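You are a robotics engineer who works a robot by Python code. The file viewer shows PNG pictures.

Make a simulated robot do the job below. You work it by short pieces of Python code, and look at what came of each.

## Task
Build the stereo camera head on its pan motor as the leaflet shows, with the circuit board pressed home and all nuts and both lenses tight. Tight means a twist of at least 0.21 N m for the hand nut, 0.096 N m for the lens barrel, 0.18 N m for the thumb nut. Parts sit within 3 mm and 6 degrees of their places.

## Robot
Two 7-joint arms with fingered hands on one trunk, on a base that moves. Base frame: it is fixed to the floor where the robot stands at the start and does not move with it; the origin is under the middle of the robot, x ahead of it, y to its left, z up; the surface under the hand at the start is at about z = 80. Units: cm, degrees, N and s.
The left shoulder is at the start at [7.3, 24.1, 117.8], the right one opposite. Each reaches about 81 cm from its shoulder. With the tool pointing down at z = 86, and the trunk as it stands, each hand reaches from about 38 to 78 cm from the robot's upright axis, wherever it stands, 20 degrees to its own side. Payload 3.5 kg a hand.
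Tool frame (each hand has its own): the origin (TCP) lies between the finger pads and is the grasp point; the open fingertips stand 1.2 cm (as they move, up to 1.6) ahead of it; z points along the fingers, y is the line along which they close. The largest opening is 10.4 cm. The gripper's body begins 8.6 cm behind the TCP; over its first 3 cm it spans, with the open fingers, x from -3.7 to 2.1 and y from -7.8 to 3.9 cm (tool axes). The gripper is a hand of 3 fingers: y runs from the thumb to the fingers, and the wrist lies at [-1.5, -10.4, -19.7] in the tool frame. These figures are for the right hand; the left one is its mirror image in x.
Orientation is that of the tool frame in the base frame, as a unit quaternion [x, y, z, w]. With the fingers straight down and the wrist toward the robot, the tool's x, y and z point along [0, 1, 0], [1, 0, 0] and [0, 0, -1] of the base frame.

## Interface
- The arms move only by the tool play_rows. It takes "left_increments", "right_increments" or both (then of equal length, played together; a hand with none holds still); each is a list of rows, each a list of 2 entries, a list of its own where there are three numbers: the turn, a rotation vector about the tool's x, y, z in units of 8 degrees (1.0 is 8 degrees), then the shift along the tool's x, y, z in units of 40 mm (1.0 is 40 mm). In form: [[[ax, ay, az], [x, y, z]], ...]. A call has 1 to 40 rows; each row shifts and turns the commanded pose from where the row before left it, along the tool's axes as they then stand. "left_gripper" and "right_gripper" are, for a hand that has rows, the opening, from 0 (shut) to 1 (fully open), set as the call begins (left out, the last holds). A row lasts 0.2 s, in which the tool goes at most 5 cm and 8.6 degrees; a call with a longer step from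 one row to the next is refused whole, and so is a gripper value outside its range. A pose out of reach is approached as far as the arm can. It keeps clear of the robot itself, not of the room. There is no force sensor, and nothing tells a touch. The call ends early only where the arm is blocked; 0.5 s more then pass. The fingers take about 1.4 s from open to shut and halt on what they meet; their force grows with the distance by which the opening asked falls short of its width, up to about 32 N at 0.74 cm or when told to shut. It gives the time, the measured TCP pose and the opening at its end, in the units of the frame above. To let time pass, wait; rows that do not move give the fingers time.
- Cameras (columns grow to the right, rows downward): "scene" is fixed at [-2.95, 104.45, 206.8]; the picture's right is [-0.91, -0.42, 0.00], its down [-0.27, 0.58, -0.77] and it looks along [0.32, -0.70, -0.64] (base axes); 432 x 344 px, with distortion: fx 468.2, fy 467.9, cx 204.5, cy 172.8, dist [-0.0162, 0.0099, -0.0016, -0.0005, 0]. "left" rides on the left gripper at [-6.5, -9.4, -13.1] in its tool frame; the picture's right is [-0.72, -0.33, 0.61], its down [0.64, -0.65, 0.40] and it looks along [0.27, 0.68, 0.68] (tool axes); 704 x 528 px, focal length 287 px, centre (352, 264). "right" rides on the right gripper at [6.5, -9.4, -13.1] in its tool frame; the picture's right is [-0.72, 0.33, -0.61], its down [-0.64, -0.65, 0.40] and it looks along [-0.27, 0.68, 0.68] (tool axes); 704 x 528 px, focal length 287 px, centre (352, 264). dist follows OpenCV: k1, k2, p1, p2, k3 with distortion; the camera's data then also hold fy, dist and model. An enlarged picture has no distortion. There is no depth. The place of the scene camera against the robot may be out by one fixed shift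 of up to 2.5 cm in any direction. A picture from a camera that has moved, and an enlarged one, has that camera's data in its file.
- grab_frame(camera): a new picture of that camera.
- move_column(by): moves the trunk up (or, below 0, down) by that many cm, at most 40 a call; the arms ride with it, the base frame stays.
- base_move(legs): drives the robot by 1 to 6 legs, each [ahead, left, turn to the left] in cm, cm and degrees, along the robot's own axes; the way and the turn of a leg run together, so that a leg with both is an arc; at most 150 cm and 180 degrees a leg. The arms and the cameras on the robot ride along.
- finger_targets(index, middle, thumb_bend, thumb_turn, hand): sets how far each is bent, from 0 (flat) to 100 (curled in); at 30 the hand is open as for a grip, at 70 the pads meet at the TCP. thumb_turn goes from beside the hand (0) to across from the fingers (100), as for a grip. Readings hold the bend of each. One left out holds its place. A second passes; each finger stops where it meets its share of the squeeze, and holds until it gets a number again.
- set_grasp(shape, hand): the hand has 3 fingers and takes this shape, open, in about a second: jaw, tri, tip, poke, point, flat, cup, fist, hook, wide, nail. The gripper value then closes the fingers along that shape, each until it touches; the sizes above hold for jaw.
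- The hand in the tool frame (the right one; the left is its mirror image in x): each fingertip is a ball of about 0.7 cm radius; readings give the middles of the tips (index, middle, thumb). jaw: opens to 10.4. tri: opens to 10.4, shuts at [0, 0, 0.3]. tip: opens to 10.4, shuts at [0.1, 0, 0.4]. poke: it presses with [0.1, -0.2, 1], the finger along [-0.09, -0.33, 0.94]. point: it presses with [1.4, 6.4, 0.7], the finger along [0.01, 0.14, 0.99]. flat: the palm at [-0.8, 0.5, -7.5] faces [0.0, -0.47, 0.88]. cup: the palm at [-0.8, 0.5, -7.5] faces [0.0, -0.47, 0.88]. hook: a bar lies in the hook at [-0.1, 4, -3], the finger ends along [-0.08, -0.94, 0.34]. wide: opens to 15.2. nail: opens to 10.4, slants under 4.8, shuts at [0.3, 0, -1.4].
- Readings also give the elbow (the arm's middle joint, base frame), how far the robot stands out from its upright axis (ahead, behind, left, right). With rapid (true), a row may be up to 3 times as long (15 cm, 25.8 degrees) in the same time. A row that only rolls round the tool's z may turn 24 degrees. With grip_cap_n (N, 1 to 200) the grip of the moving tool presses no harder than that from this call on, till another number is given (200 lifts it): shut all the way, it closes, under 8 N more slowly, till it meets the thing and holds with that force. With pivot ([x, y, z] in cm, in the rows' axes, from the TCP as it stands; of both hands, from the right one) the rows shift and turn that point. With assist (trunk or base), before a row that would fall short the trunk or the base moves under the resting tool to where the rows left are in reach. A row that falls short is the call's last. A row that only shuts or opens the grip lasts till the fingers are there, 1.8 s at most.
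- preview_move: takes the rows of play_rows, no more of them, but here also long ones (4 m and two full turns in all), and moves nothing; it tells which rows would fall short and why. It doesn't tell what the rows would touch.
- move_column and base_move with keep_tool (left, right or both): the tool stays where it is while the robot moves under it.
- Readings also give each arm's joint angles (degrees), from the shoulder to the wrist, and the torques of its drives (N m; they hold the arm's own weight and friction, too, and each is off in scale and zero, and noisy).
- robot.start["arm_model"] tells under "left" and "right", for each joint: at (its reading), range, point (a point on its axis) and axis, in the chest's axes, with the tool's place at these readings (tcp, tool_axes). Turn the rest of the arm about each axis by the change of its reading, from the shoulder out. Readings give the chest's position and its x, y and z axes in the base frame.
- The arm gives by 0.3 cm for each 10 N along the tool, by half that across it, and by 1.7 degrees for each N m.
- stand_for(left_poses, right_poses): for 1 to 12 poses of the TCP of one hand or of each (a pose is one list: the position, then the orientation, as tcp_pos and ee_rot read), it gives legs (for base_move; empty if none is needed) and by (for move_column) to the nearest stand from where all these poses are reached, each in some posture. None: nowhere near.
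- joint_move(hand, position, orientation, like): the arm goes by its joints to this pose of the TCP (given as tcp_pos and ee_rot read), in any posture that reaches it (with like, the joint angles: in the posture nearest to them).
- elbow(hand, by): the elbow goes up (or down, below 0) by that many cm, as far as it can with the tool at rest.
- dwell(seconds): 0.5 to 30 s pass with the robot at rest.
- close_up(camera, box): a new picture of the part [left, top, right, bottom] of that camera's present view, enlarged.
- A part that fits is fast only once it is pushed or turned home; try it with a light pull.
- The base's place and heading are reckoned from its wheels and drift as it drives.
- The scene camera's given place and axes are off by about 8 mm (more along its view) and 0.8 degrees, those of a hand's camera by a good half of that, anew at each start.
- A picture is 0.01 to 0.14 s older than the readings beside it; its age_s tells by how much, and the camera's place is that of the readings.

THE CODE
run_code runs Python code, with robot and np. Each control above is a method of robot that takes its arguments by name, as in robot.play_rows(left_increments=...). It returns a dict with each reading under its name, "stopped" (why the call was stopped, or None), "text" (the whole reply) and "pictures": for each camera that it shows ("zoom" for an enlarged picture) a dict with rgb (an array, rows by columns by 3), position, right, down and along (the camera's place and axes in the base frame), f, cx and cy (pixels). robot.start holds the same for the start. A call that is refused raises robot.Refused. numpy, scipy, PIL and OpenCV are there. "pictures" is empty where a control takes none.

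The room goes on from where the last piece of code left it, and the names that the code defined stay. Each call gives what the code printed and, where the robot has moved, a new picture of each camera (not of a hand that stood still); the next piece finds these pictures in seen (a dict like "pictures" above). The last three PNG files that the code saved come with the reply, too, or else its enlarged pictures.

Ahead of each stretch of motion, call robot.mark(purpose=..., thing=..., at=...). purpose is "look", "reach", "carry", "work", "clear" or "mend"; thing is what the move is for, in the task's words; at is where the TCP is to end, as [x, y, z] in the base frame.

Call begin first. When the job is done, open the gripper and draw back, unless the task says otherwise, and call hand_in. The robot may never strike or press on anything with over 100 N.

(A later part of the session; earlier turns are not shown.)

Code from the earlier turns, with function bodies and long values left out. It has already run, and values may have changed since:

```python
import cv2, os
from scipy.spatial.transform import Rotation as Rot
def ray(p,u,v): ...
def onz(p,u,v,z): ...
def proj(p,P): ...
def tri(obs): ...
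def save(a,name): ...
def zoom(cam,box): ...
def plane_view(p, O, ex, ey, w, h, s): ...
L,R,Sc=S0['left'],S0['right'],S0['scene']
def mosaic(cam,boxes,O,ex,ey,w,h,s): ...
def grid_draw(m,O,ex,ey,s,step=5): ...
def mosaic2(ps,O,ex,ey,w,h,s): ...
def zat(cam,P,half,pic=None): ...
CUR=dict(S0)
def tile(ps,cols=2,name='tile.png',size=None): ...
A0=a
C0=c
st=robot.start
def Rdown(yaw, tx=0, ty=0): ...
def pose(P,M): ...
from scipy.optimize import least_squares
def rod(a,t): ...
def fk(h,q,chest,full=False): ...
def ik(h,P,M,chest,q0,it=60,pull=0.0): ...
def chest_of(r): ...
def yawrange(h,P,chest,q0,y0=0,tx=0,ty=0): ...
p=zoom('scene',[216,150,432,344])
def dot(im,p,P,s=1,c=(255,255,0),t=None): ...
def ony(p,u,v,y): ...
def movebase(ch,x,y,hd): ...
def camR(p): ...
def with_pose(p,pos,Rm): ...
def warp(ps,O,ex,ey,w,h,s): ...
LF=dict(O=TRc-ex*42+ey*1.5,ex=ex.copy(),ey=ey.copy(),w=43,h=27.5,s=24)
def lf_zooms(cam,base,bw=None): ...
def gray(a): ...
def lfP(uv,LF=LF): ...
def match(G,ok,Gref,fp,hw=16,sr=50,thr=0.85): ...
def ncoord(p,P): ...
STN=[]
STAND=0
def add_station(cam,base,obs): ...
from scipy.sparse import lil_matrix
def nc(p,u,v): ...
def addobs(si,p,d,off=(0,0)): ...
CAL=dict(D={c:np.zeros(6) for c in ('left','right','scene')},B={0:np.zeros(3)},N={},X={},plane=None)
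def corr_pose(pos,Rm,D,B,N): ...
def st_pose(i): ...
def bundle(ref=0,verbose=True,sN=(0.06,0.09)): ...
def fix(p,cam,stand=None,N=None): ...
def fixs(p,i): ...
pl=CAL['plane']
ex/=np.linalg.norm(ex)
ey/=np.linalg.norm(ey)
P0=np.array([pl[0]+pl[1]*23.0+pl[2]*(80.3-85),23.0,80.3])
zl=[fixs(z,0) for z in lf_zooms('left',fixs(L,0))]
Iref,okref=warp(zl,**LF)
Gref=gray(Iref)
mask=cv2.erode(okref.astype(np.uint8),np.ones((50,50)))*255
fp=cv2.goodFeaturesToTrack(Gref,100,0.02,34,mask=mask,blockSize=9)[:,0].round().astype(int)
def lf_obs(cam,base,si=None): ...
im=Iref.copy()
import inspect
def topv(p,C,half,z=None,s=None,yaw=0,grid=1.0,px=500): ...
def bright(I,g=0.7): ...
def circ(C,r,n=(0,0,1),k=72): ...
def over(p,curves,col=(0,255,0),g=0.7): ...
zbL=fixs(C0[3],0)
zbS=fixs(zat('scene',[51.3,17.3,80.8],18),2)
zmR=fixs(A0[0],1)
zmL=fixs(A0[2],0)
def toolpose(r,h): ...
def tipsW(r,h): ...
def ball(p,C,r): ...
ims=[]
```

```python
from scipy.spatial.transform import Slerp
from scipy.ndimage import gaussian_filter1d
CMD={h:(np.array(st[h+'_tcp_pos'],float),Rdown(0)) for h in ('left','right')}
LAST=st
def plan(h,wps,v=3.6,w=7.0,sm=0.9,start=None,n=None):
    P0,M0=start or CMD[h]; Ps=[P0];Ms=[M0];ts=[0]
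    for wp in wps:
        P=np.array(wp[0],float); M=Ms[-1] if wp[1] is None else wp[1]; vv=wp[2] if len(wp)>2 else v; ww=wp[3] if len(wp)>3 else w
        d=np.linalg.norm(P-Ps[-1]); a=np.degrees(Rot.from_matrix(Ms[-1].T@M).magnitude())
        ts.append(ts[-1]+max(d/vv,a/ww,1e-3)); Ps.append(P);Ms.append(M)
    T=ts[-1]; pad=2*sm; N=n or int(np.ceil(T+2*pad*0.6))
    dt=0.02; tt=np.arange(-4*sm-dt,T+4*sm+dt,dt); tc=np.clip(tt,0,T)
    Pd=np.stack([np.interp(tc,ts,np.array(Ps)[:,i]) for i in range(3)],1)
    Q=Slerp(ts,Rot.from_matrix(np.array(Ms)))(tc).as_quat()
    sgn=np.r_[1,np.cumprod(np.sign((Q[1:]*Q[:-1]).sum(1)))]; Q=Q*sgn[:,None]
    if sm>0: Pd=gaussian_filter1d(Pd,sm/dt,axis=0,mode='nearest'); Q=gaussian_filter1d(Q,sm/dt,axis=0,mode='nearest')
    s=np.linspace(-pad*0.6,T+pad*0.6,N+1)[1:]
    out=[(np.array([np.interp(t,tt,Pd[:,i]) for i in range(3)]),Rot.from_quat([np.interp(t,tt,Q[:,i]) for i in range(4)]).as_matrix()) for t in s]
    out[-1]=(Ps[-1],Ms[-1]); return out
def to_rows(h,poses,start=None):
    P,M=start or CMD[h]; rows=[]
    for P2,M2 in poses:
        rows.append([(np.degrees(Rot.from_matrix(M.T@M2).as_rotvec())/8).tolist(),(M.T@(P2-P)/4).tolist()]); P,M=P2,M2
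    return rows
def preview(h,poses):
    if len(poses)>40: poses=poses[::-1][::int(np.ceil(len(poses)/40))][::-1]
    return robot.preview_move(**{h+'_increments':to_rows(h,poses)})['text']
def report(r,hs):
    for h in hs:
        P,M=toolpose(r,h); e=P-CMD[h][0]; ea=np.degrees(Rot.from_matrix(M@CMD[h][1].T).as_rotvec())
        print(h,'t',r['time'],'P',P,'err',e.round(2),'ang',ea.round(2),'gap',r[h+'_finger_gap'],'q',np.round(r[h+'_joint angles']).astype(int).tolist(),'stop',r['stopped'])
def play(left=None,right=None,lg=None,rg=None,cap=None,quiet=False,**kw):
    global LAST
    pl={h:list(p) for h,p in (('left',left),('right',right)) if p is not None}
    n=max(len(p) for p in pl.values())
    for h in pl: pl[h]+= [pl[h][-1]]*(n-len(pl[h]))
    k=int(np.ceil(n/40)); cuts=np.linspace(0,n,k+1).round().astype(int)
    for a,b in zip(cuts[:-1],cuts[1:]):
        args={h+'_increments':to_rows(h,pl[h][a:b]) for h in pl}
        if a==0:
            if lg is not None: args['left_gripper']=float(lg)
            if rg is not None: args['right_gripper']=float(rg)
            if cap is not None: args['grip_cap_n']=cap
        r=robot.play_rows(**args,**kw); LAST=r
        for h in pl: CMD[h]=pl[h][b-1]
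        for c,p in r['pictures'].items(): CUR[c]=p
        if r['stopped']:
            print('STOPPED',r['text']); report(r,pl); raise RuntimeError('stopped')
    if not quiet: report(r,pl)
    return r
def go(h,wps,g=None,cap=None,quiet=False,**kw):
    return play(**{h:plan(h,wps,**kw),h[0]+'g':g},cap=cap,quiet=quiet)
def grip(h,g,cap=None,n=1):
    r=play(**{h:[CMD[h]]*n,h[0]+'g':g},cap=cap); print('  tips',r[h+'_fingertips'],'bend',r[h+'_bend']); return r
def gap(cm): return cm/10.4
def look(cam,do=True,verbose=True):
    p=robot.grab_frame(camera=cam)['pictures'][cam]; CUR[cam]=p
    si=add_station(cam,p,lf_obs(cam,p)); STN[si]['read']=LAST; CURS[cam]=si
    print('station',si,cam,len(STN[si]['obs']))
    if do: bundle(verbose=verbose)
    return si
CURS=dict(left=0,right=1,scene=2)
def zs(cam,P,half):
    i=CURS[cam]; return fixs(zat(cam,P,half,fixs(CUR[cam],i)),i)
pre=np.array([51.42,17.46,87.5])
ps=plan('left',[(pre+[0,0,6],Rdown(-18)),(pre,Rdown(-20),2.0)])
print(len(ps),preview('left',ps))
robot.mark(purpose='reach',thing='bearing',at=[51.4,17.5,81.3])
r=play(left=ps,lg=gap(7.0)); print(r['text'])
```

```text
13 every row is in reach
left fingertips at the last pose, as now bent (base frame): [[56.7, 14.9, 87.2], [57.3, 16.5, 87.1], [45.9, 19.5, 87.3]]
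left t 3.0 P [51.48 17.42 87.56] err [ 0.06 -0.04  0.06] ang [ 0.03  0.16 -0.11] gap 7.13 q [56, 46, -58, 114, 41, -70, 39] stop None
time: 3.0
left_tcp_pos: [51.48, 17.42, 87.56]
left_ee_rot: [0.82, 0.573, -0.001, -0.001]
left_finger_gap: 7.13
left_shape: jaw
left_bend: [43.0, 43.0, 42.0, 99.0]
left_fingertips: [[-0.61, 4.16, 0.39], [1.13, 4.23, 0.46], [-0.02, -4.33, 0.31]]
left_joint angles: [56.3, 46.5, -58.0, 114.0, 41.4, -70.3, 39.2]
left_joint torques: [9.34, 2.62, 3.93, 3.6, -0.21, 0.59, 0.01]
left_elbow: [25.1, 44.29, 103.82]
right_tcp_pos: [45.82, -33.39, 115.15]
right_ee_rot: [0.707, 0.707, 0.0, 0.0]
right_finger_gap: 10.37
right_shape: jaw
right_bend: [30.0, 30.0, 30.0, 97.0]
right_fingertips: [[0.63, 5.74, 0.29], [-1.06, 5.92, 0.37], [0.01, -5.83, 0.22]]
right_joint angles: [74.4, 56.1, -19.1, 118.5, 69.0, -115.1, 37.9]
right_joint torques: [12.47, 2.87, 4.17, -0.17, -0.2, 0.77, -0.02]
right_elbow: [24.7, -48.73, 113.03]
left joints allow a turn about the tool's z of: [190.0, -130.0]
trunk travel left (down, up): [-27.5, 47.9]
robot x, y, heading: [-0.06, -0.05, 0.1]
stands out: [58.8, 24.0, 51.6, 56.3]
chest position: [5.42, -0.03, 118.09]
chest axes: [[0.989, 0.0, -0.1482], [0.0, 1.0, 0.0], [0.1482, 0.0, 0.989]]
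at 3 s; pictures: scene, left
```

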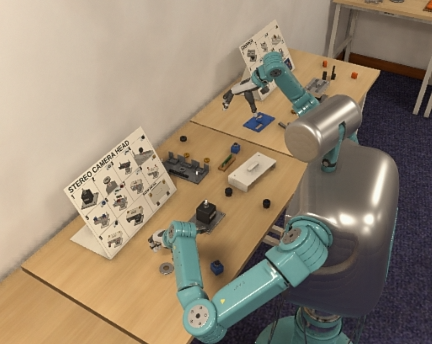

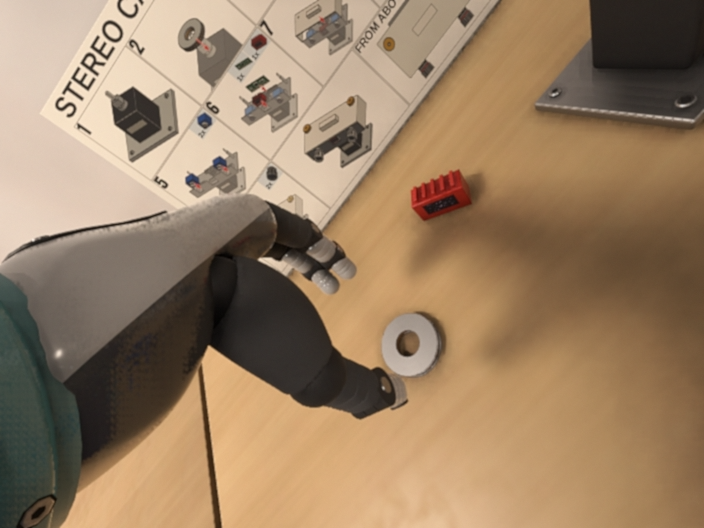

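```python
import types
def patch(co,a,b):
    return co.replace(co_consts=tuple(patch(c,a,b) if isinstance(c,types.CodeType) else (b if isinstance(c,float) and c==a else c) for c in co.co_consts))
bundle.__code__=patch(bundle.__code__,0.0006,0.0002)
si=look('left')
z1=zs('left',[51.4,17.4,81],58); z2=zs('left',[49,-4.5,81],90); z3=zs('left',[57,6.3,81.5],58); z4=zs('scene',[48.6,-9.4,85],24)
zbL=fixs(C0[3],0); zbS=fixs(zbS,2)
tile([topv(zbL,[51.4,17.4,81],3),topv(zbS,[51.4,17.4,81],3),topv(z1,[51.4,17.4,81],3)],3,'t1.png')
z4b=dict(z4); tile([z2,z3,cv2.resize(z4['rgb'],None,fx=1.5,fy=1.5,interpolation=cv2.INTER_CUBIC)],2,'t2.png')
```

```text
station 3 left 55
left [-0.094  0.097  0.025  0.011 -0.169  0.052] +- [0.2  0.19 0.21 0.14 0.18 0.15]
right [ 0.262  0.076  0.437 -0.07   0.164  0.195] +- [0.22 0.21 0.21 0.19 0.15 0.15]
scene [-0.323 -0.23  -1.399  0.318  0.134  0.846] +- [0.52 0.42 0.45 0.14 0.19 0.13]
B {0: array([ 0., -0.,  0.])} plane [71.635  0.113  0.577]
0 left 106 rms 0.28 N [-0.015  0.008  0.023 -0.048  0.033 -0.003] {}
1 right 91 rms 0.23 N [ 0.011  0.003  0.017 -0.006  0.015  0.018] {}
2 scene 94 rms 0.34 N [-0. -0. -0.  0.  0.  0.] {}
3 left 55 rms 26.55 N [ 0.011 -0.004 -0.023  0.05  -0.048  0.008] {}
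{'stud': [48.98, -9.48, 90.45], 'plFL': [54.68, -4.3, 80.36], 'c_post': [78.85, -30.18, 85.37], 'c_h1': [70.9, -31.14, 81.19], 'c_h2': [70.72, -32.38, 81.29], 'c_h3': [69.14, -32.27, 81.23], 'c_h4': [69.24, -31.01, 81.17]}
at 3 s; pictures: t1.png, t2.png
```

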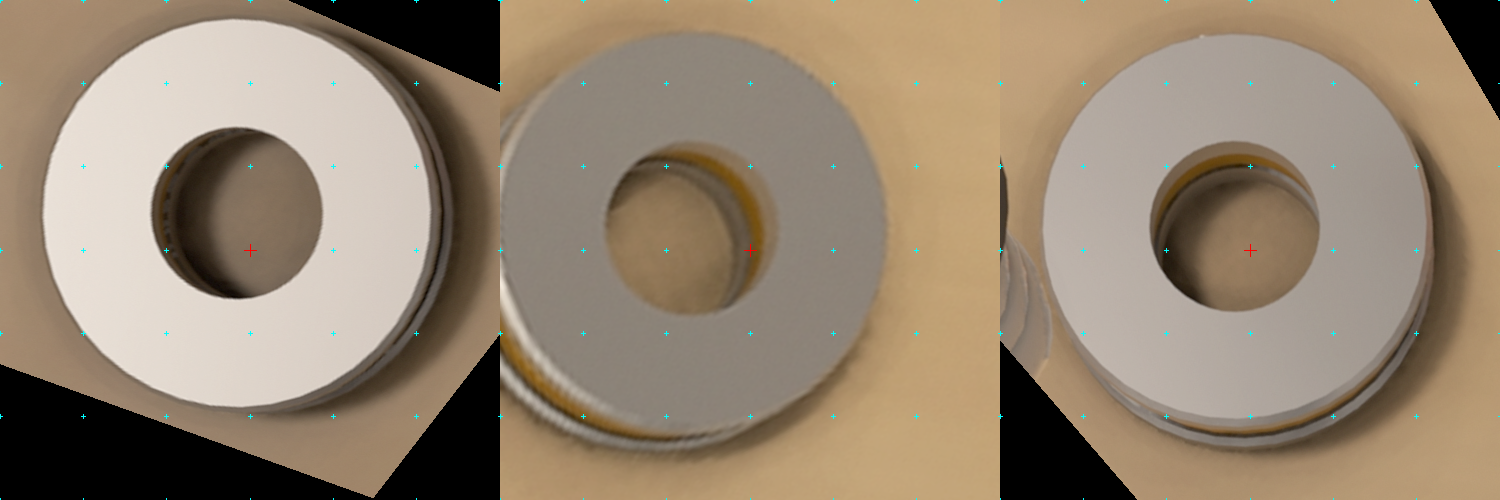

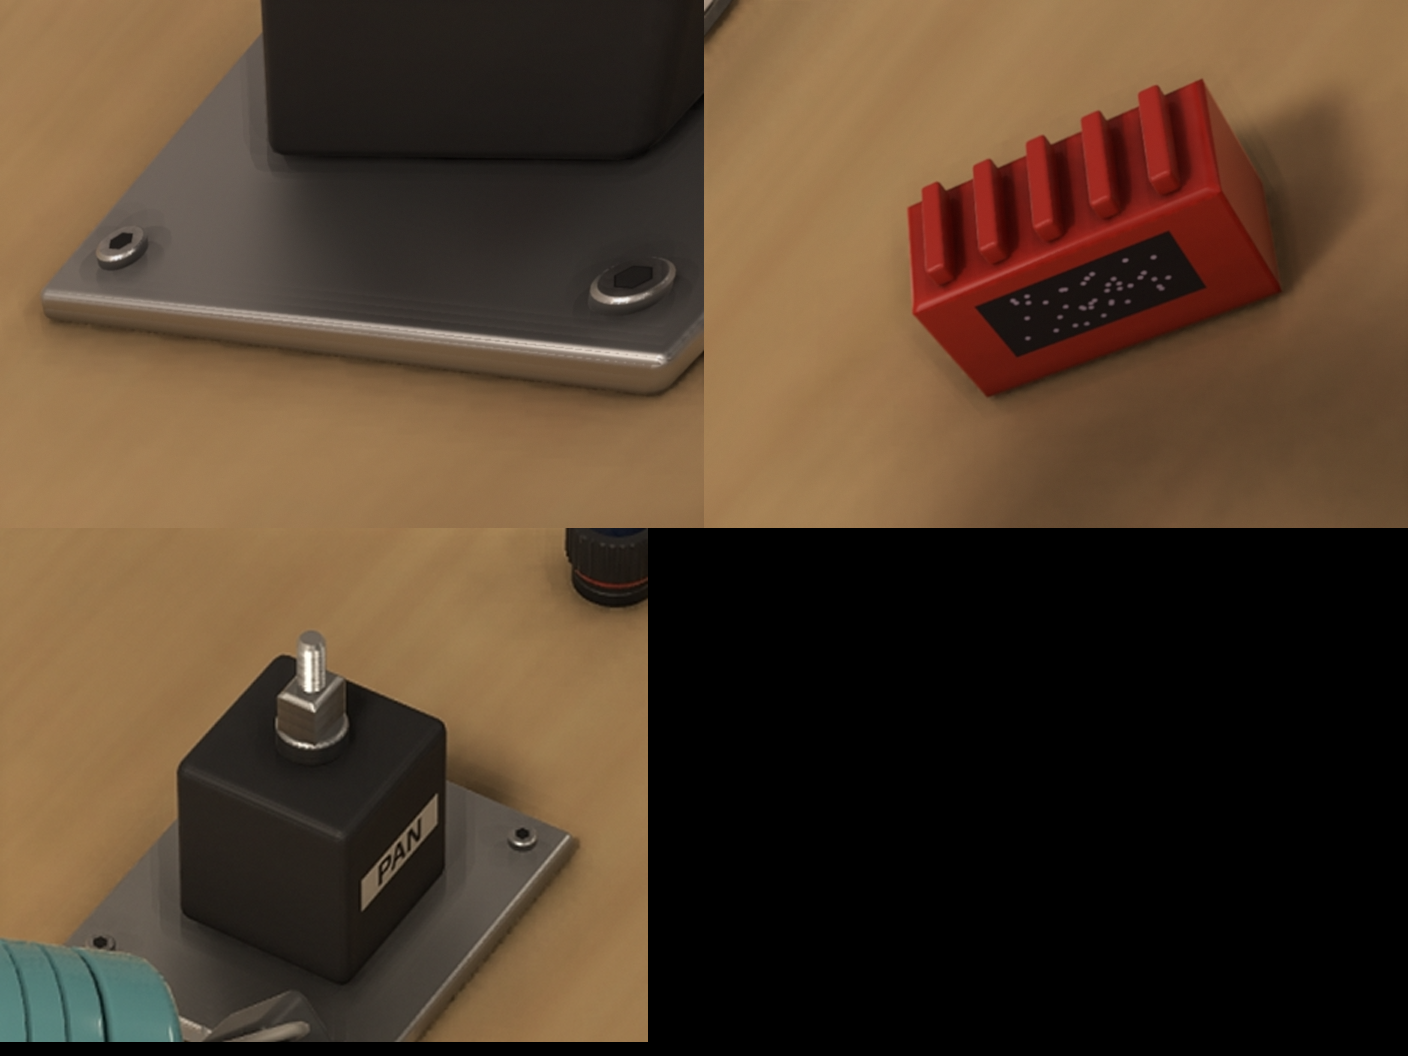

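```python
def resid(i):
    p1,R1=st_pose(i); out={}
    for k,o in STN[i]['obs'].items():
        if k in CAL['X']:
            q=(CAL['X'][k]-p1)@R1; out[k]=(q[:2]/q[2]-o)*1000
    return out
rr=resid(3); print({k:v.round(1).tolist() for k,v in rr.items() if abs(v).max()>0.5}, len(rr))
addobs(3,z2,dict(scrFL=(121,241),scrNL=(634,276)))
addobs(2,z4,dict(stud=(311/1.5,(640-528)/1.5),scrNR=(522/1.5,(833-528)/1.5),scrFL2=(101/1.5,(943-528)/1.5)))
print(onz(z4,101/1.5,(943-528)/1.5,81),onz(z4,522/1.5,(833-528)/1.5,81))
```

```text
{('lf', 0): [2.2, 7.0], ('lf', 2): [2.3, 7.5], ('lf', 5): [0.2, 8.7], ('lf', 6): [0.5, 8.2], ('lf', 7): [1.8, 8.6], ('lf', 11): [2.2, 7.4], ('lf', 14): [2.0, 7.8], ('lf', 16): [0.6, 6.2], ('lf', 19): [0.3, 8.4], ('lf', 21): [-0.2, 7.3], ('lf', 22): [0.7, 6.0], ('lf', 24): [2.0, 8.1], ('lf', 25): [1.6, 6.8], ('lf', 26): [2.2, 5.7], ('lf', 27): [2.9, 7.9], ('lf', 30): [2.4, 6.1], ('lf', 32): [2.0, 6.2], ('lf', 33): [-0.5, 7.4], ('lf', 34): [0.8, 6.2], ('lf', 36): [-1.1, 8.5], ('lf', 37): [1.6, 8.4], ('lf', 38): [2.2, 6.6], ('lf', 39): [1.5, 7.6], ('lf', 40): [1.5, 5.7], ('lf', 41): [1.5, 7.2], ('lf', 43): [1.9, 6.0], ('lf', 46): [1.9, 6.3], ('lf', 47): [1.1, 6.5], ('lf', 49): [1.7, 7.2], ('lf', 50): [2.4, 8.8], ('lf', 52): [0.6, 8.8], ('lf', 53): [0.5, 6.6], ('lf', 56): [1.4, 6.8], ('lf', 59): [2.7, 8.7], ('lf', 60): [1.5, 6.9], ('lf', 62): [2.2, 8.3], ('lf', 63): [0.9, 7.9], ('lf', 64): [1.7, 6.1], ('lf', 67): [0.6, 6.9], ('lf', 70): [2.0, 7.7], ('lf', 73): [1.1, 8.0], ('lf', 75): [1.4, 8.3], ('lf', 77): [0.9, 6.1], ('lf', 78): [0.5, 6.9], ('lf', 81): [1.2, 8.2], ('lf', 82): [0.8, 9.2], ('lf', 84): [1.2, 5.4], ('lf', 86): [0.7, 6.0], ('lf', 88): [0.5, 6.2], ('lf', 90): [0.7, 8.2], ('lf', 92): [1.7, 8.1], ('lf', 94): [0.8, 6.4], ('lf', 95): [1.3, 6.4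], ('lf', 96): [2.6, 7.9], ('lf', 98): [0.1, 8.0]} 55
[53.471 -4.981 81.   ] [ 44.358 -13.69   81.   ]
at 3 s; pictures: none, as the robot has not moved
```

```python
from scipy.optimize._numdiff import approx_derivative,group_columns
STN[2]['obs']['scrFL']=STN[2]['obs'].pop('scrFL2')
PRIOR=[]  # (key, axis, value, sigma)
def bundle(ref=0,verbose=True,sN=(0.05,0.09)):
    cnt={}
    for s in STN:
        for k in s['obs']: cnt[k]=cnt.get(k,0)+1
    keys=[k for k in cnt if cnt[k]>=2]; ki={k:i for i,k in enumerate(keys)}
    for k in keys:
        if k not in CAL['X']:
            A=np.zeros((3,3));b=np.zeros(3)
            for i,s in enumerate(STN):
                if k in s['obs']:
                    p1,R1=st_pose(i); d=R1@np.r_[s['obs'][k],1]; d/=np.linalg.norm(d); M=np.eye(3)-np.outer(d,d);A+=M;b+=M@p1
            CAL['X'][k]=np.linalg.solve(A,b)
    cams=['left','right','scene']; stands=sorted({s['stand'] for s in STN}); ns=len(STN)
    lfi=np.array([ki[k] for k in keys if isinstance(k,tuple) and k[0]=='lf'])
    oB=18; oN=oB+3*len(stands); oP=oN+6*ns; oX=oP+3
    x0=np.r_[np.concatenate([CAL['D'][c] for c in cams]),np.concatenate([CAL['B'].get(s,np.zeros(3)) for s in stands]),np.concatenate([CAL['N'].get(i,np.zeros(6)) for i in range(ns)]),CAL['plane'],np.concatenate([CAL['X'][k] for k in keys])]
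    OB=[]
    for s in STN:
        ks=[k for k in s['obs'] if k in ki]
        sg=np.array([(0.0002 if isinstance(k,tuple) else 0.0006)*(0.4 if s['cam']=='scene' else 1) for k in ks])
        OB.append([np.array([ki[k] for k in ks],int),np.array([s['obs'][k] for k in ks]).reshape(-1,2),sg,ks,np.ones(len(ks))])
    sD=np.r_[[.3]*3,[.3]*3,[.3]*3,[.3]*3,[1.5]*3,[.6]*3]
    sNN=np.concatenate([np.r_[[sN[0]]*3,[sN[1]]*3]*(0.01 if s['cam']=='scene' else s.get('loose',1)) for s in STN])
    def res(x,split=False):
        X=x[oX:].reshape(-1,3); out=[]
        for i,s in enumerate(STN):
            c=cams.index(s['cam']); b=stands.index(s['stand'])
            p1,R1=corr_pose(s['pos'],s['R'],x[6*c:6*c+6],None if c==2 else x[oB+3*b:oB+3*b+3],x[oN+6*i:oN+6*i+6])
            q=(X[OB[i][0]]-p1)@R1; r=(q[:,:2]/q[:,2:]-OB[i][1])/OB[i][2][:,None]
            if not split: r=r*OB[i][4][:,None]
            out.append(r.ravel())
        if split: return out
        out.append(x[:18]/sD)
        out.append(np.concatenate([x[oB+3*b:oB+3*b+3]/(1e-3 if s==ref else 2.) for b,s in enumerate(stands)]))
        out.append(x[oN:oP]/sNN)
        pl=x[oP:oX]; out.append((X[lfi,0]-pl[0]-pl[1]*X[lfi,1]-pl[2]*(X[lfi,2]-85))/0.01)
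        return np.concatenate(out)
    n=len(res(x0)); Sp=lil_matrix((n,len(x0)),dtype=int); r0=0
    for i,s in enumerate(STN):
        c=cams.index(s['cam']); b=stands.index(s['stand']); m=2*len(OB[i][0])
        if m: Sp[r0:r0+m,6*c:6*c+6]=1; Sp[r0:r0+m,oB+3*b:oB+3*b+3]=1; Sp[r0:r0+m,oN+6*i:oN+6*i+6]=1
        for j,k in enumerate(OB[i][0]): Sp[r0+2*j:r0+2*j+2,oX+3*k:oX+3*k+3]=1
        r0+=m
    for j in range(oP): Sp[r0+j,j]=1
    r0+=oP
    for j,k in enumerate(lfi): Sp[r0+j,oP:oX]=1; Sp[r0+j,oX+3*k:oX+3*k+3]=1
    Sp=Sp.tocsr(); grp=group_columns(Sp); x=x0.copy()
    for it in range(9):
        if it>=3:
            for i,r in enumerate(res(x,True)): OB[i][4]=1/np.sqrt(1+(r.reshape(-1,2)**2).sum(1)/6)
        r=res(x)
        J=approx_derivative(res,x,method='2-point',abs_step=1e-6,f0=r,sparsity=(Sp,grp)); H=(J.T@J).toarray()
        dx=-np.linalg.solve(H+1e-6*np.eye(len(x)),J.T@r); x=x+dx
        if it>=4 and abs(dx).max()<0.003: break
    sd=np.sqrt(np.diag(np.linalg.inv(H)))
    for c,nm in enumerate(cams): CAL['D'][nm]=x[6*c:6*c+6]
    for b,s in enumerate(stands): CAL['B'][s]=x[oB+3*b:oB+3*b+3]
    for i in range(ns): CAL['N'][i]=x[oN+6*i:oN+6*i+6]
    CAL['plane']=x[oP:oX]
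    for k in keys: CAL['X'][k]=x[oX+3*ki[k]:oX+3*ki[k]+3]
    if verbose:
        for c,nm in enumerate(cams): print(nm,CAL['D'][nm],'+-',sd[6*c:6*c+6].round(2))
        print('B',CAL['B'],'plane',CAL['plane'])
        rs=res(x,True)
        for i,s in enumerate(STN):
            if len(rs[i]) and (verbose==2 or i>=ns-3): print(i,s['cam'],len(rs[i])//2,'rms',np.sqrt((rs[i]**2).mean()).round(2),'N',CAL['N'][i],{k:rs[i][2*j:2*j+2].round(1).tolist() for j,k in enumerate(OB[i][3]) if not isinstance(k,tuple) and abs(rs[i][2*j:2*j+2]).max()>2})
        print({k:CAL['X'][k].round(2).tolist() for k in keys if not isinstance(k,tuple)})
# bearing centre from the rectified views
for si_,zz,(u,v) in ((0,zbL,(237.3,213)),(2,zbS,(692.5-500,228)),(3,z1,(1235-1000,226.5))):
    Pw=np.array([51.4+(250-v)/83.33,17.4+(250-u)/83.33,81]); STN[si_]['obs']['bear']=ncoord(zz,Pw)[0]
bundle(verbose=2)
```

```text
left [-0.078  0.108 -0.084 -0.059 -0.148  0.073] +- [0.2  0.18 0.2  0.14 0.17 0.14]
right [ 0.248  0.062  0.337 -0.093  0.139  0.204] +- [0.21 0.21 0.21 0.18 0.14 0.14]
scene [-0.293 -0.418 -0.986  0.284  0.162  0.829] +- [0.51 0.37 0.37 0.12 0.18 0.12]
B {0: array([-0., -0.,  0.])} plane [71.32   0.113  0.578]
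0 left 108 rms 0.37 N [-0.012  0.009  0.016 -0.002  0.034  0.006] {}
1 right 91 rms 0.33 N [ 0.007  0.002  0.009 -0.008  0.013  0.018] {'c_post': [2.1, -1.2]}
2 scene 97 rms 0.43 N [-0. -0. -0.  0.  0.  0.] {}
3 left 57 rms 0.5 N [ 0.01  -0.006 -0.018 -0.003 -0.047  0.001] {}
{'stud': [48.85, -9.48, 90.62], 'scrFL': [53.44, -5.18, 81.04], 'plFL': [54.53, -4.31, 80.58], 'c_post': [78.62, -30.11, 85.56], 'c_h1': [70.69, -31.07, 81.4], 'c_h2': [70.51, -32.31, 81.49], 'c_h3': [68.93, -32.19, 81.44], 'c_h4': [69.03, -30.94, 81.37], 'bear': [51.75, 17.66, 80.72]}
at 3 s; pictures: none, as the robot has not moved
```

```python
M=Rdown(-20); Pb=np.array([51.75,17.66,81.3])-M[:,0]*0.2
r=go('left',[(Pb+[0,0,1.5],M,2.2),(Pb,M,0.8)],g=gap(6.2),sm=0.6)
print(r['left_fingertips'],r['left_joint torques'])
si=look('left',verbose=False)
T=tipsW(r,'left'); z=zs('left',[51.75,17.66,81],75)
save(over(z,[ball(z,t,0.7) for t in T]+[circ(CAL['X']['bear'],2.33)]),'t1.png')
```

```text
left t 4.5 P [51.6  17.49 81.37] err [-0.08  0.02  0.07] ang [-0.13  0.19 -0.11] gap 6.04 q [50, 44, -60, 108, 35, -62, 38] stop None
[[-0.68, 3.8, 0.33], [1.07, 3.8, 0.4], [-0.01, -3.9, 0.41]] [8.87, 2.57, 3.82, 3.98, -0.2, 0.57, -0.07]
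station 4 left 36
at 5 s; pictures: scene, left, t1.png
```

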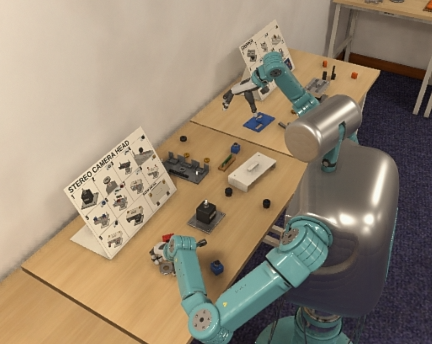

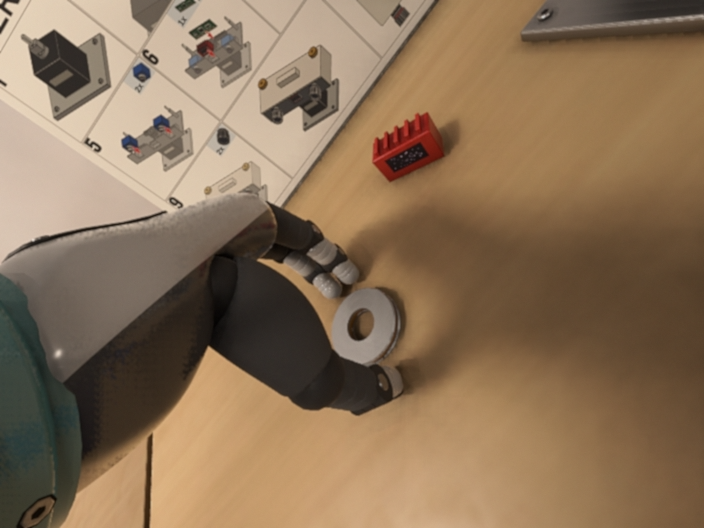

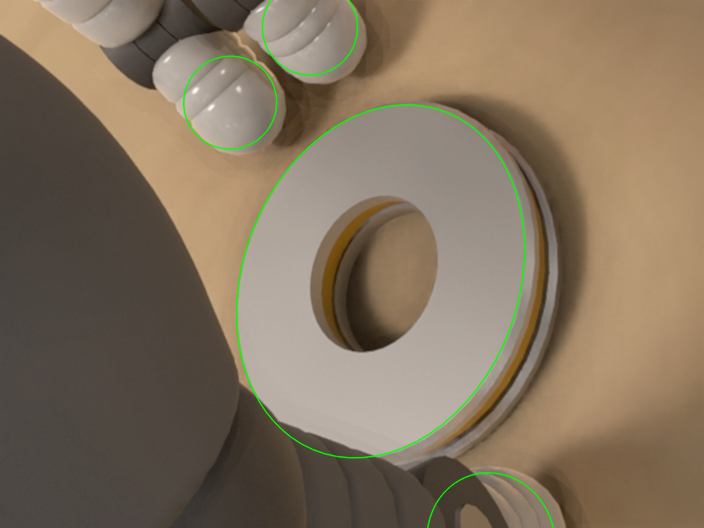

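```python
Pb2=Pb+[0,0,-0.2]
r=play(left=[(Pb2,M)]*2,quiet=True)
r=grip('left',0,cap=14)
print(r['left_joint torques'])
CUR['left']=r['pictures']['left']
p=fix(zat('left',[51.75,17.66,81],75),'left'); T=tipsW(r,'left')
save(over(p,[ball(p,t,0.7) for t in T]+[circ(CAL['X']['bear'],2.33)]),'t1.png')
```

```text
left t 6.3 P [51.74 17.43 81.18] err [ 0.06 -0.04  0.08] ang [-0.16  0.03  0.05] gap 4.2 q [50, 44, -60, 108, 35, -62, 39] stop None
  tips [[-0.59, 2.84, 0.36], [1.14, 2.75, 0.43], [0.03, -3.08, 0.25]] bend [54.0, 54.0, 53.0, 100.0]
[8.2, 3.31, 3.18, 4.07, 0.16, 0.12, -0.14]
Traceback (most recent call last):
  File "code22", line 6, in <module>
    CUR['left']=r['pictures']['left']
                ~~~~~~~~~~~~~^^^^^^^^
KeyError: 'left'
at 6 s; pictures: scene, left
```

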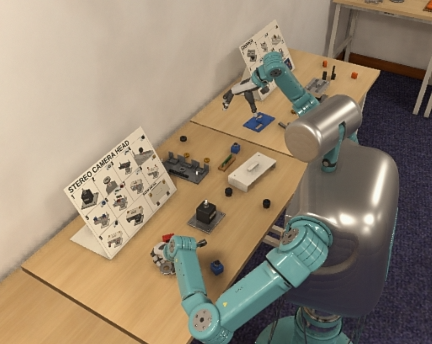

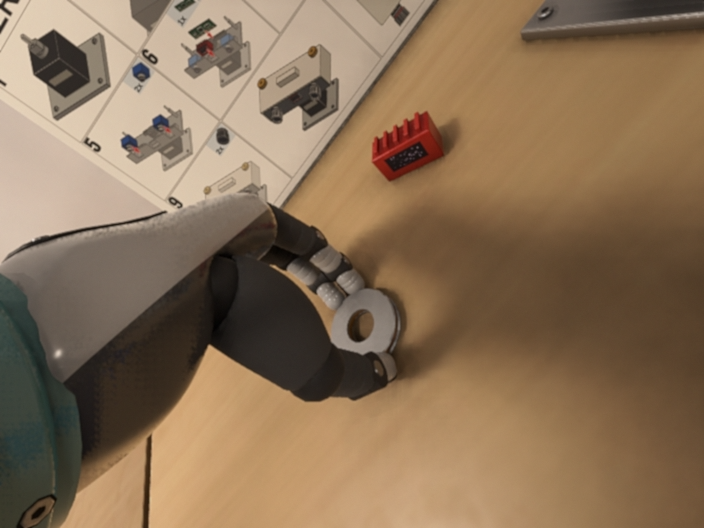

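```python
robot.mark(purpose='carry',thing='bearing',at=[48.8,-9.6,87.6])
M2=Rdown(-45); Ph=np.array([48.85,-9.48,92.8])-M2[:,0]*0.2
ps=plan('left',[(Pb2+[0,0,1.5],M,0.9),(Pb2+[-0.3,-2,8],Rdown(-23),2.5),(Ph+[0.5,5,1.7],Rdown(-41)),(Ph+[0,0,0.8],M2,2.2),(Ph,M2,1.0)])
print(preview('left',ps))
r=play(left=ps); print(r['left_fingertips'])
si=look('left')
zA=zs('left',Ph+[0,0,-2],90)
zB=zs('right',Ph+[0,0,-2],58); zC=zs('scene',Ph+[0,0,-2],20)
tile([zA,zB,zC],2,'t1.png')
```

```text
every row is in reach
left fingertips at the last pose, as now bent (base frame): [[50.2, -12.0, 92.4], [51.4, -10.8, 92.4], [46.6, -7.5, 92.5]]
left t 9.9 P [48.62 -9.7  92.66] err [-0.09 -0.08 -0.14] ang [0.   0.   0.28] gap 3.12 q [70, 6, -68, 95, 42, -78, 33] stop None
[[-0.6, 2.2, 0.33], [1.09, 2.18, 0.31], [-0.02, -2.44, 0.3]]
station 5 left 19
left [-0.088 -0.09   0.034 -0.22  -0.11   0.003] +- [0.16 0.13 0.17 0.1  0.13 0.11]
right [ 0.402 -0.059  0.547 -0.11   0.027  0.081] +- [0.16 0.15 0.17 0.16 0.12 0.12]
scene [-0.396 -0.611 -0.62   0.254  0.159  0.646] +- [0.38 0.29 0.26 0.08 0.15 0.09]
B {0: array([-0., -0.,  0.])} plane [71.41   0.111  0.581]
3 left 57 rms 0.64 N [ 0.018  0.004 -0.069  0.009 -0.006 -0.031] {}
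4 left 36 rms 0.49 N [-0.049  0.012  0.073 -0.017  0.026  0.014] {}
5 left 19 rms 0.63 N [ 0.006 -0.043 -0.04  -0.013 -0.072  0.01 ] {}
{'stud': [48.99, -9.58, 90.64], 'scrFL': [53.53, -5.29, 81.07], 'plFL': [54.63, -4.41, 80.61], 'c_post': [78.75, -30.12, 85.53], 'c_h1': [70.82, -31.09, 81.4], 'c_h2': [70.65, -32.33, 81.49], 'c_h3': [69.07, -32.22, 81.44], 'c_h4': [69.16, -30.97, 81.38], 'bear': [51.8, 17.52, 80.75]}
at 10 s; pictures: scene, left, t1.png
```

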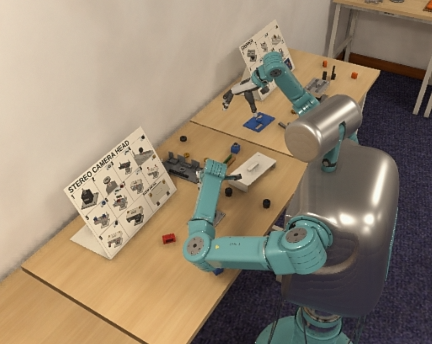

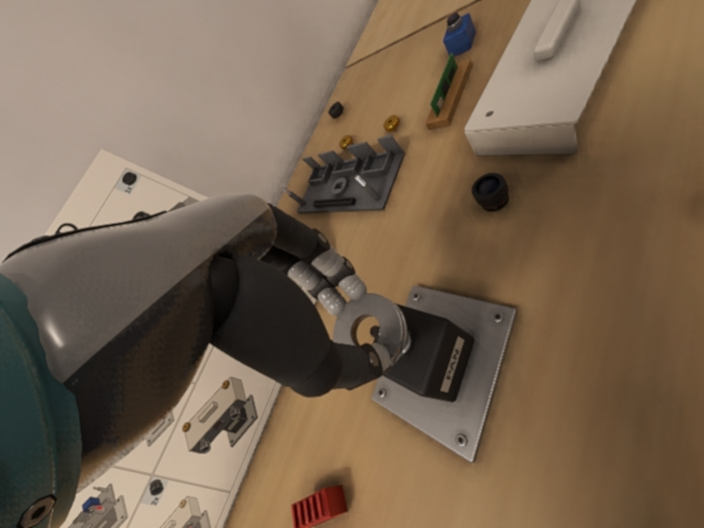

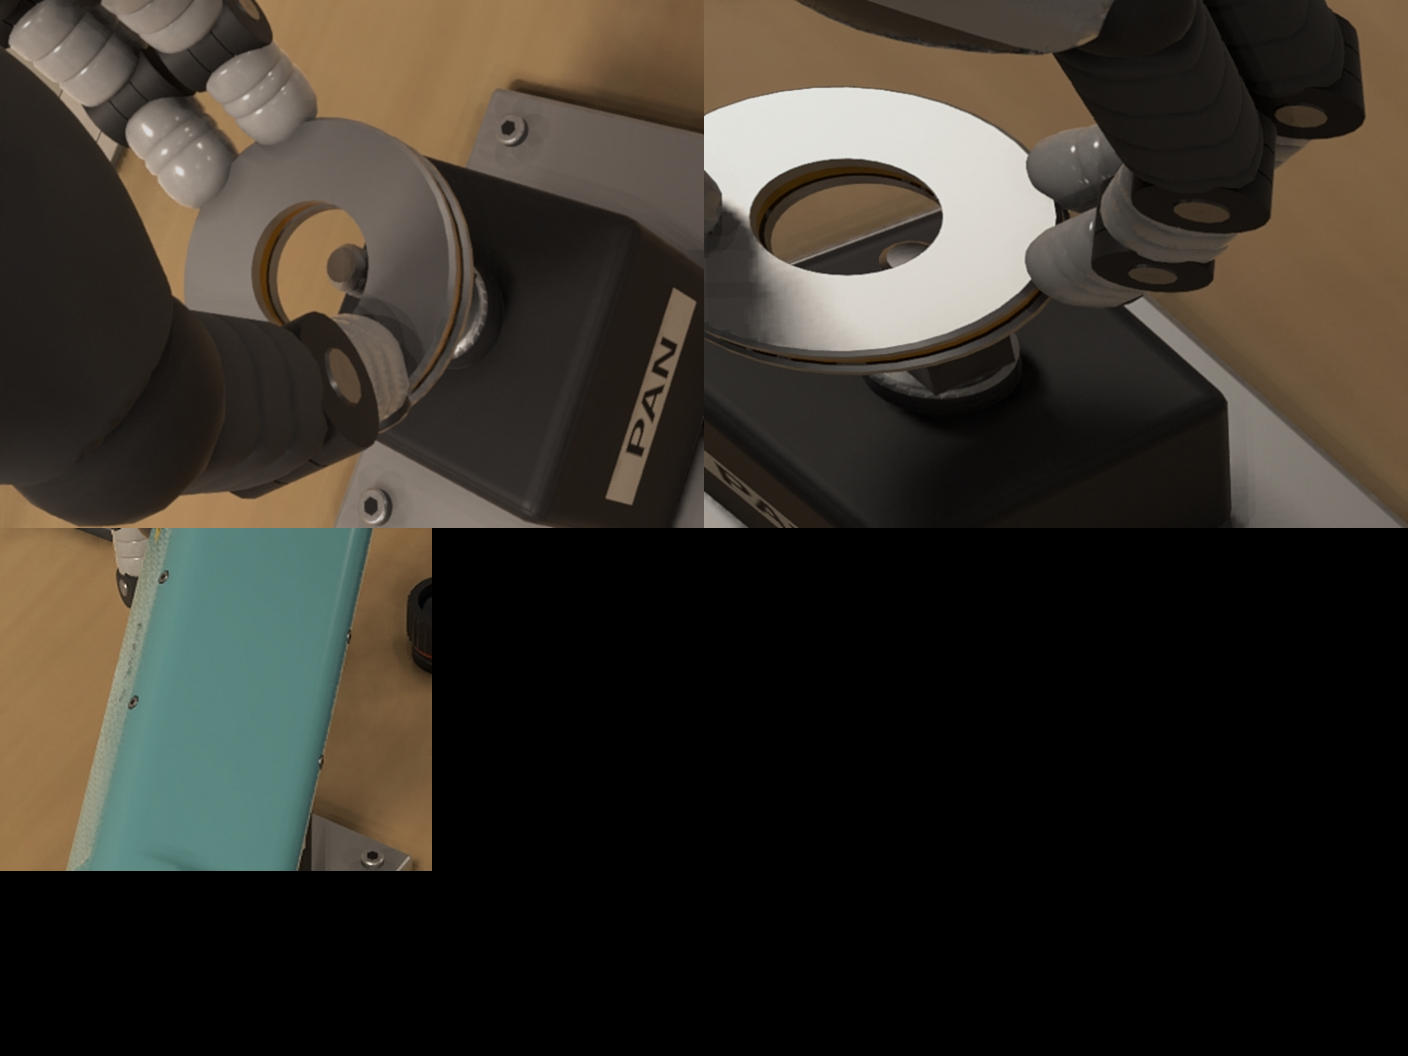

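```python
addobs(5,zA,dict(stud=(345,265),scrFR=(509,128),scrFL=(372,506)))
bundle(verbose=False)
zA=fixs(zA,5); zB=fixs(zB,1)
from scipy.ndimage import map_coordinates
def edge_fit(model,x0,views,iters=(8,5,3,2),prior=None,thr=2.0,verbose=True):
    # model(x,vi)-> list of 3D polylines for view vi
    x=np.array(x0,float); Gs=[cv2.GaussianBlur(v['rgb'].astype(np.float32),(0,0),1.0) for v in views]
    for sr in iters:
        tg=[]
        for vi,(v,G) in enumerate(zip(views,Gs)):
            cs=model(x,vi)
            if not cs: tg.append(None); continue
            ms=[proj(v,c) for c in cs]; m=np.concatenate(ms); t=np.concatenate([np.gradient(a,axis=0) for a in ms]); t/=np.linalg.norm(t,axis=1,keepdims=True)+1e-9
            n=np.stack([-t[:,1],t[:,0]],1); ss=np.arange(-sr-1,sr+1.01,0.5)
            pts=m[:,None]+ss[None,:,None]*n[:,None]-0.5
            prof=np.stack([np.mean([map_coordinates(G[...,c],[pts[...,1]+k*t[:,None,1],pts[...,0]+k*t[:,None,0]],order=1,mode='nearest') for k in(-2,0,2)],0) for c in range(3)],-1)
            g=np.linalg.norm(prof[:,2:]-prof[:,:-2],axis=-1)/np.sqrt(3); s2=ss[1:-1]
            j=(g*np.exp(-0.5*(s2/(1.2*sr))**2)).argmax(1); jj=np.clip(j,1,len(s2)-2); a=np.arange(len(j))
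            den=g[a,jj-1]-2*g[a,jj]+g[a,jj+1]; off=np.where(den<-1e-6,0.25*(g[a,jj-1]-g[a,jj+1])/np.minimum(den,-1e-6),0).clip(-.5,.5)
            H,W=G.shape[:2]
            ok=(g[a,j]>thr)&(j==jj)&(m[:,0]>3)&(m[:,0]<W-3)&(m[:,1]>3)&(m[:,1]<H-3)
            tg.append((m+(s2[j]+off)[:,None]*n,n,ok))
        def res(y):
            o=[]
            for vi,v in enumerate(views):
                if tg[vi] is None: continue
                m=np.concatenate([proj(v,c) for c in model(y,vi)]); q,n,ok=tg[vi]; o.append(((m-q)*n).sum(1)[ok])
            if prior is not None: o.append((y-np.array(x0))/np.array(prior))
            return np.concatenate(o)
        s=least_squares(res,x,loss='cauchy',f_scale=max(0.7,sr/4)); x=s.x
    if verbose: print('fit',x,'n',len(s.fun),'med',np.median(abs(s.fun)).round(2))
    return x
def nrm(a,b): 
    n=np.array([np.tan(np.radians(a)),np.tan(np.radians(b)),1]); return n/np.linalg.norm(n)
c0,e=tri([(zA,309,265),(zB,142,216)]); print(c0,e,CAL['X']['stud'])
mod=lambda x,vi:[circ(x[:3],x[5],nrm(x[3],x[4])),circ(x[:3],x[6],nrm(x[3],x[4]))]
xb=edge_fit(mod,np.r_[c0,0,0,2.33,1.03],[zA,zB],iters=(14,10,6,3,2))
tile([over(z,mod(xb,0)+[circ(CAL['X']['stud'],0.4)]) for z in (zA,zB)],2,'t1.png')
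```

```text
[48.449 -9.299 92.175] [array([-0.3,  0.1]), array([-0. ,  0.3])] [48.976 -9.588 90.607]
fit [48.493 -9.28  92.108 -7.75   4.059  2.328  1.033] n 227 med 0.38
at 10 s; pictures: t1.png
```

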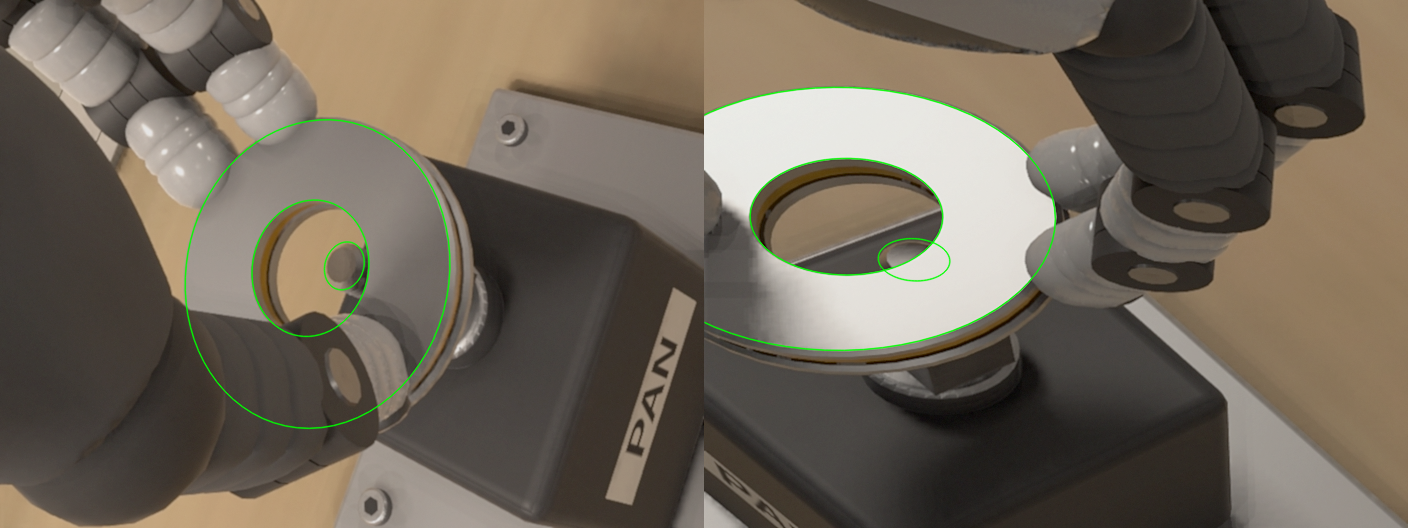

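```python
def align(a,b):
    a=np.array(a,float)/np.linalg.norm(a); b=np.array(b,float)/np.linalg.norm(b); v=np.cross(a,b); s=np.linalg.norm(v)
    return np.eye(3) if s<1e-9 else Rot.from_rotvec(v/s*np.arctan2(s,a@b)).as_matrix()
def moved(h,C,Rr,C2):
    P,M=CMD[h]; return np.array(C2)+Rr@(P-np.array(C)),Rr@M
AX=CAL['X']['stud'].copy()
Rr=align(nrm(xb[3],xb[4]),[0,0,1])
w1=moved('left',xb[:3],Rr,[AX[0],AX[1],91.4]); w2=moved('left',xb[:3],Rr,[AX[0],AX[1],89.9])
r=go('left',[(w1[0],w1[1],0.8,5),(w2[0],w2[1],0.8)],sm=0.5)
si=look('left',verbose=False)
C=np.array([AX[0],AX[1],89.9]); zA=zs('left',C,80); zB=zs('right',C,58)
xb=edge_fit(mod,np.r_[C,0,0,2.33,1.03],[zA,zB],iters=(14,10,6,3,2)); print(CAL['X']['stud'])
tile([over(z,mod(xb,0)+[circ(CAL['X']['stud'],0.4)]) for z in (zA,zB)],2,'t1.png')
```

```text
left t 11.4 P [49.35 -9.99 90.47] err [ 0.07 -0.01 -0.06] ang [-0.05 -0.26  0.15] gap 3.12 q [73, 2, -69, 83, 49, -78, 28] stop None
station 6 left 19
fit [49.012 -9.56  89.854 -0.497  0.287  2.331  1.035] n 228 med 0.16
[49.042 -9.555 90.588]
at 11 s; pictures: scene, left, t1.png
```

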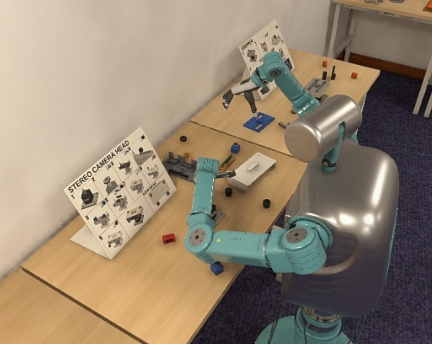

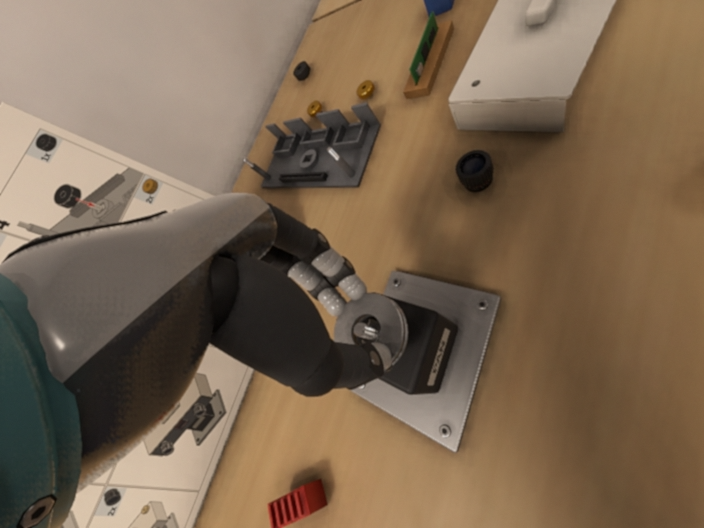

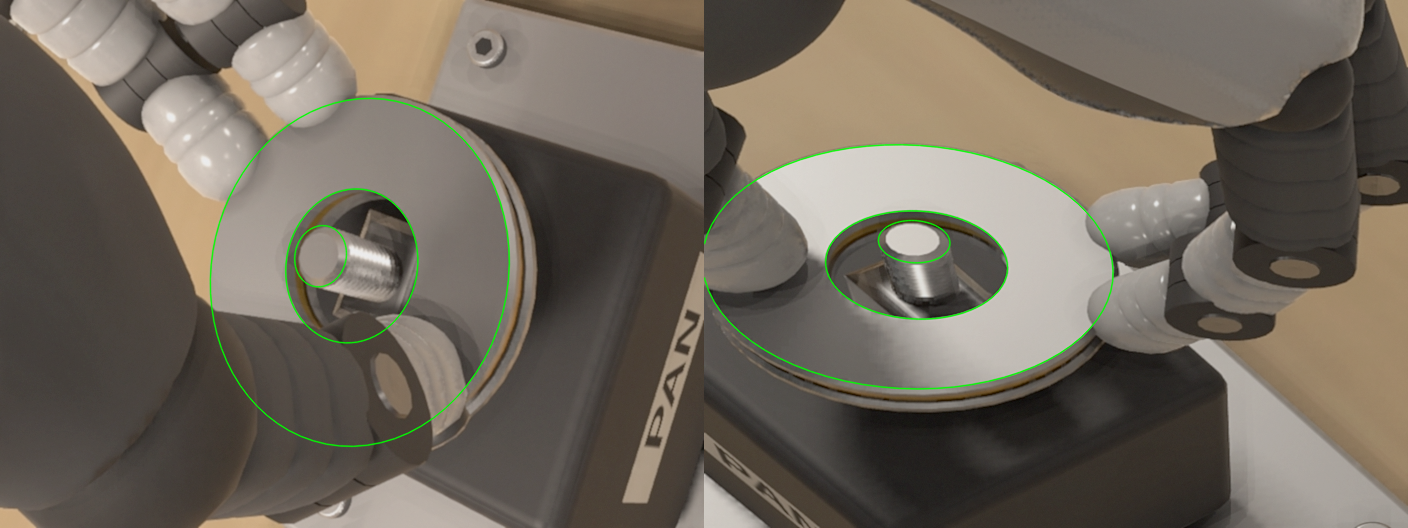

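```python
V6={n:zs('left',P,hf) for n,P,hf in [('chassis',[69.5,-31.5,82],75),('nuts',[71,-45,81],58),('pcb',[54,-46,82],58),('cover',[42,-36,83],100),('lens',[45.5,-25,82],58),('motor',[48,-10,82],120)]}
P,M=CMD['left']; d=np.array([CAL['X']['stud'][0]-xb[0],CAL['X']['stud'][1]-xb[1],0])
r=go('left',[(P+d+[0,0,-0.5],M,0.5),(P+d+[0,0,87.15-xb[2]],M,0.5)],sm=0.5)
si=look('left',verbose=False)
C=np.array([AX[0],AX[1],87.2]); zA=zs('left',C,80); zB=zs('right',C,58)
xb=edge_fit(mod,np.r_[C,0,0,2.33,1.03],[zA,zB],iters=(14,10,6,3,2)); print(CAL['X']['stud'])
tile([over(z,mod(xb,0)+[circ(CAL['X']['stud'],0.4)]) for z in (zA,zB)],2,'t1.png')
tile(list(V6.values()),2,'t2.png')
```

```text
left t 13.0 P [49.33 -9.98 88.3 ] err [ 0.02 -0.01  0.47] ang [-0.25 -0.36  0.27] gap 3.14 q [70, 2, -70, 82, 48, -76, 27] stop None
station 7 left 16
fit [49.032 -9.554 87.154  2.374  5.055  2.445  0.912] n 150 med 0.95
[49.049 -9.525 90.664]
at 13 s; pictures: scene, left, t1.png, t2.png
```

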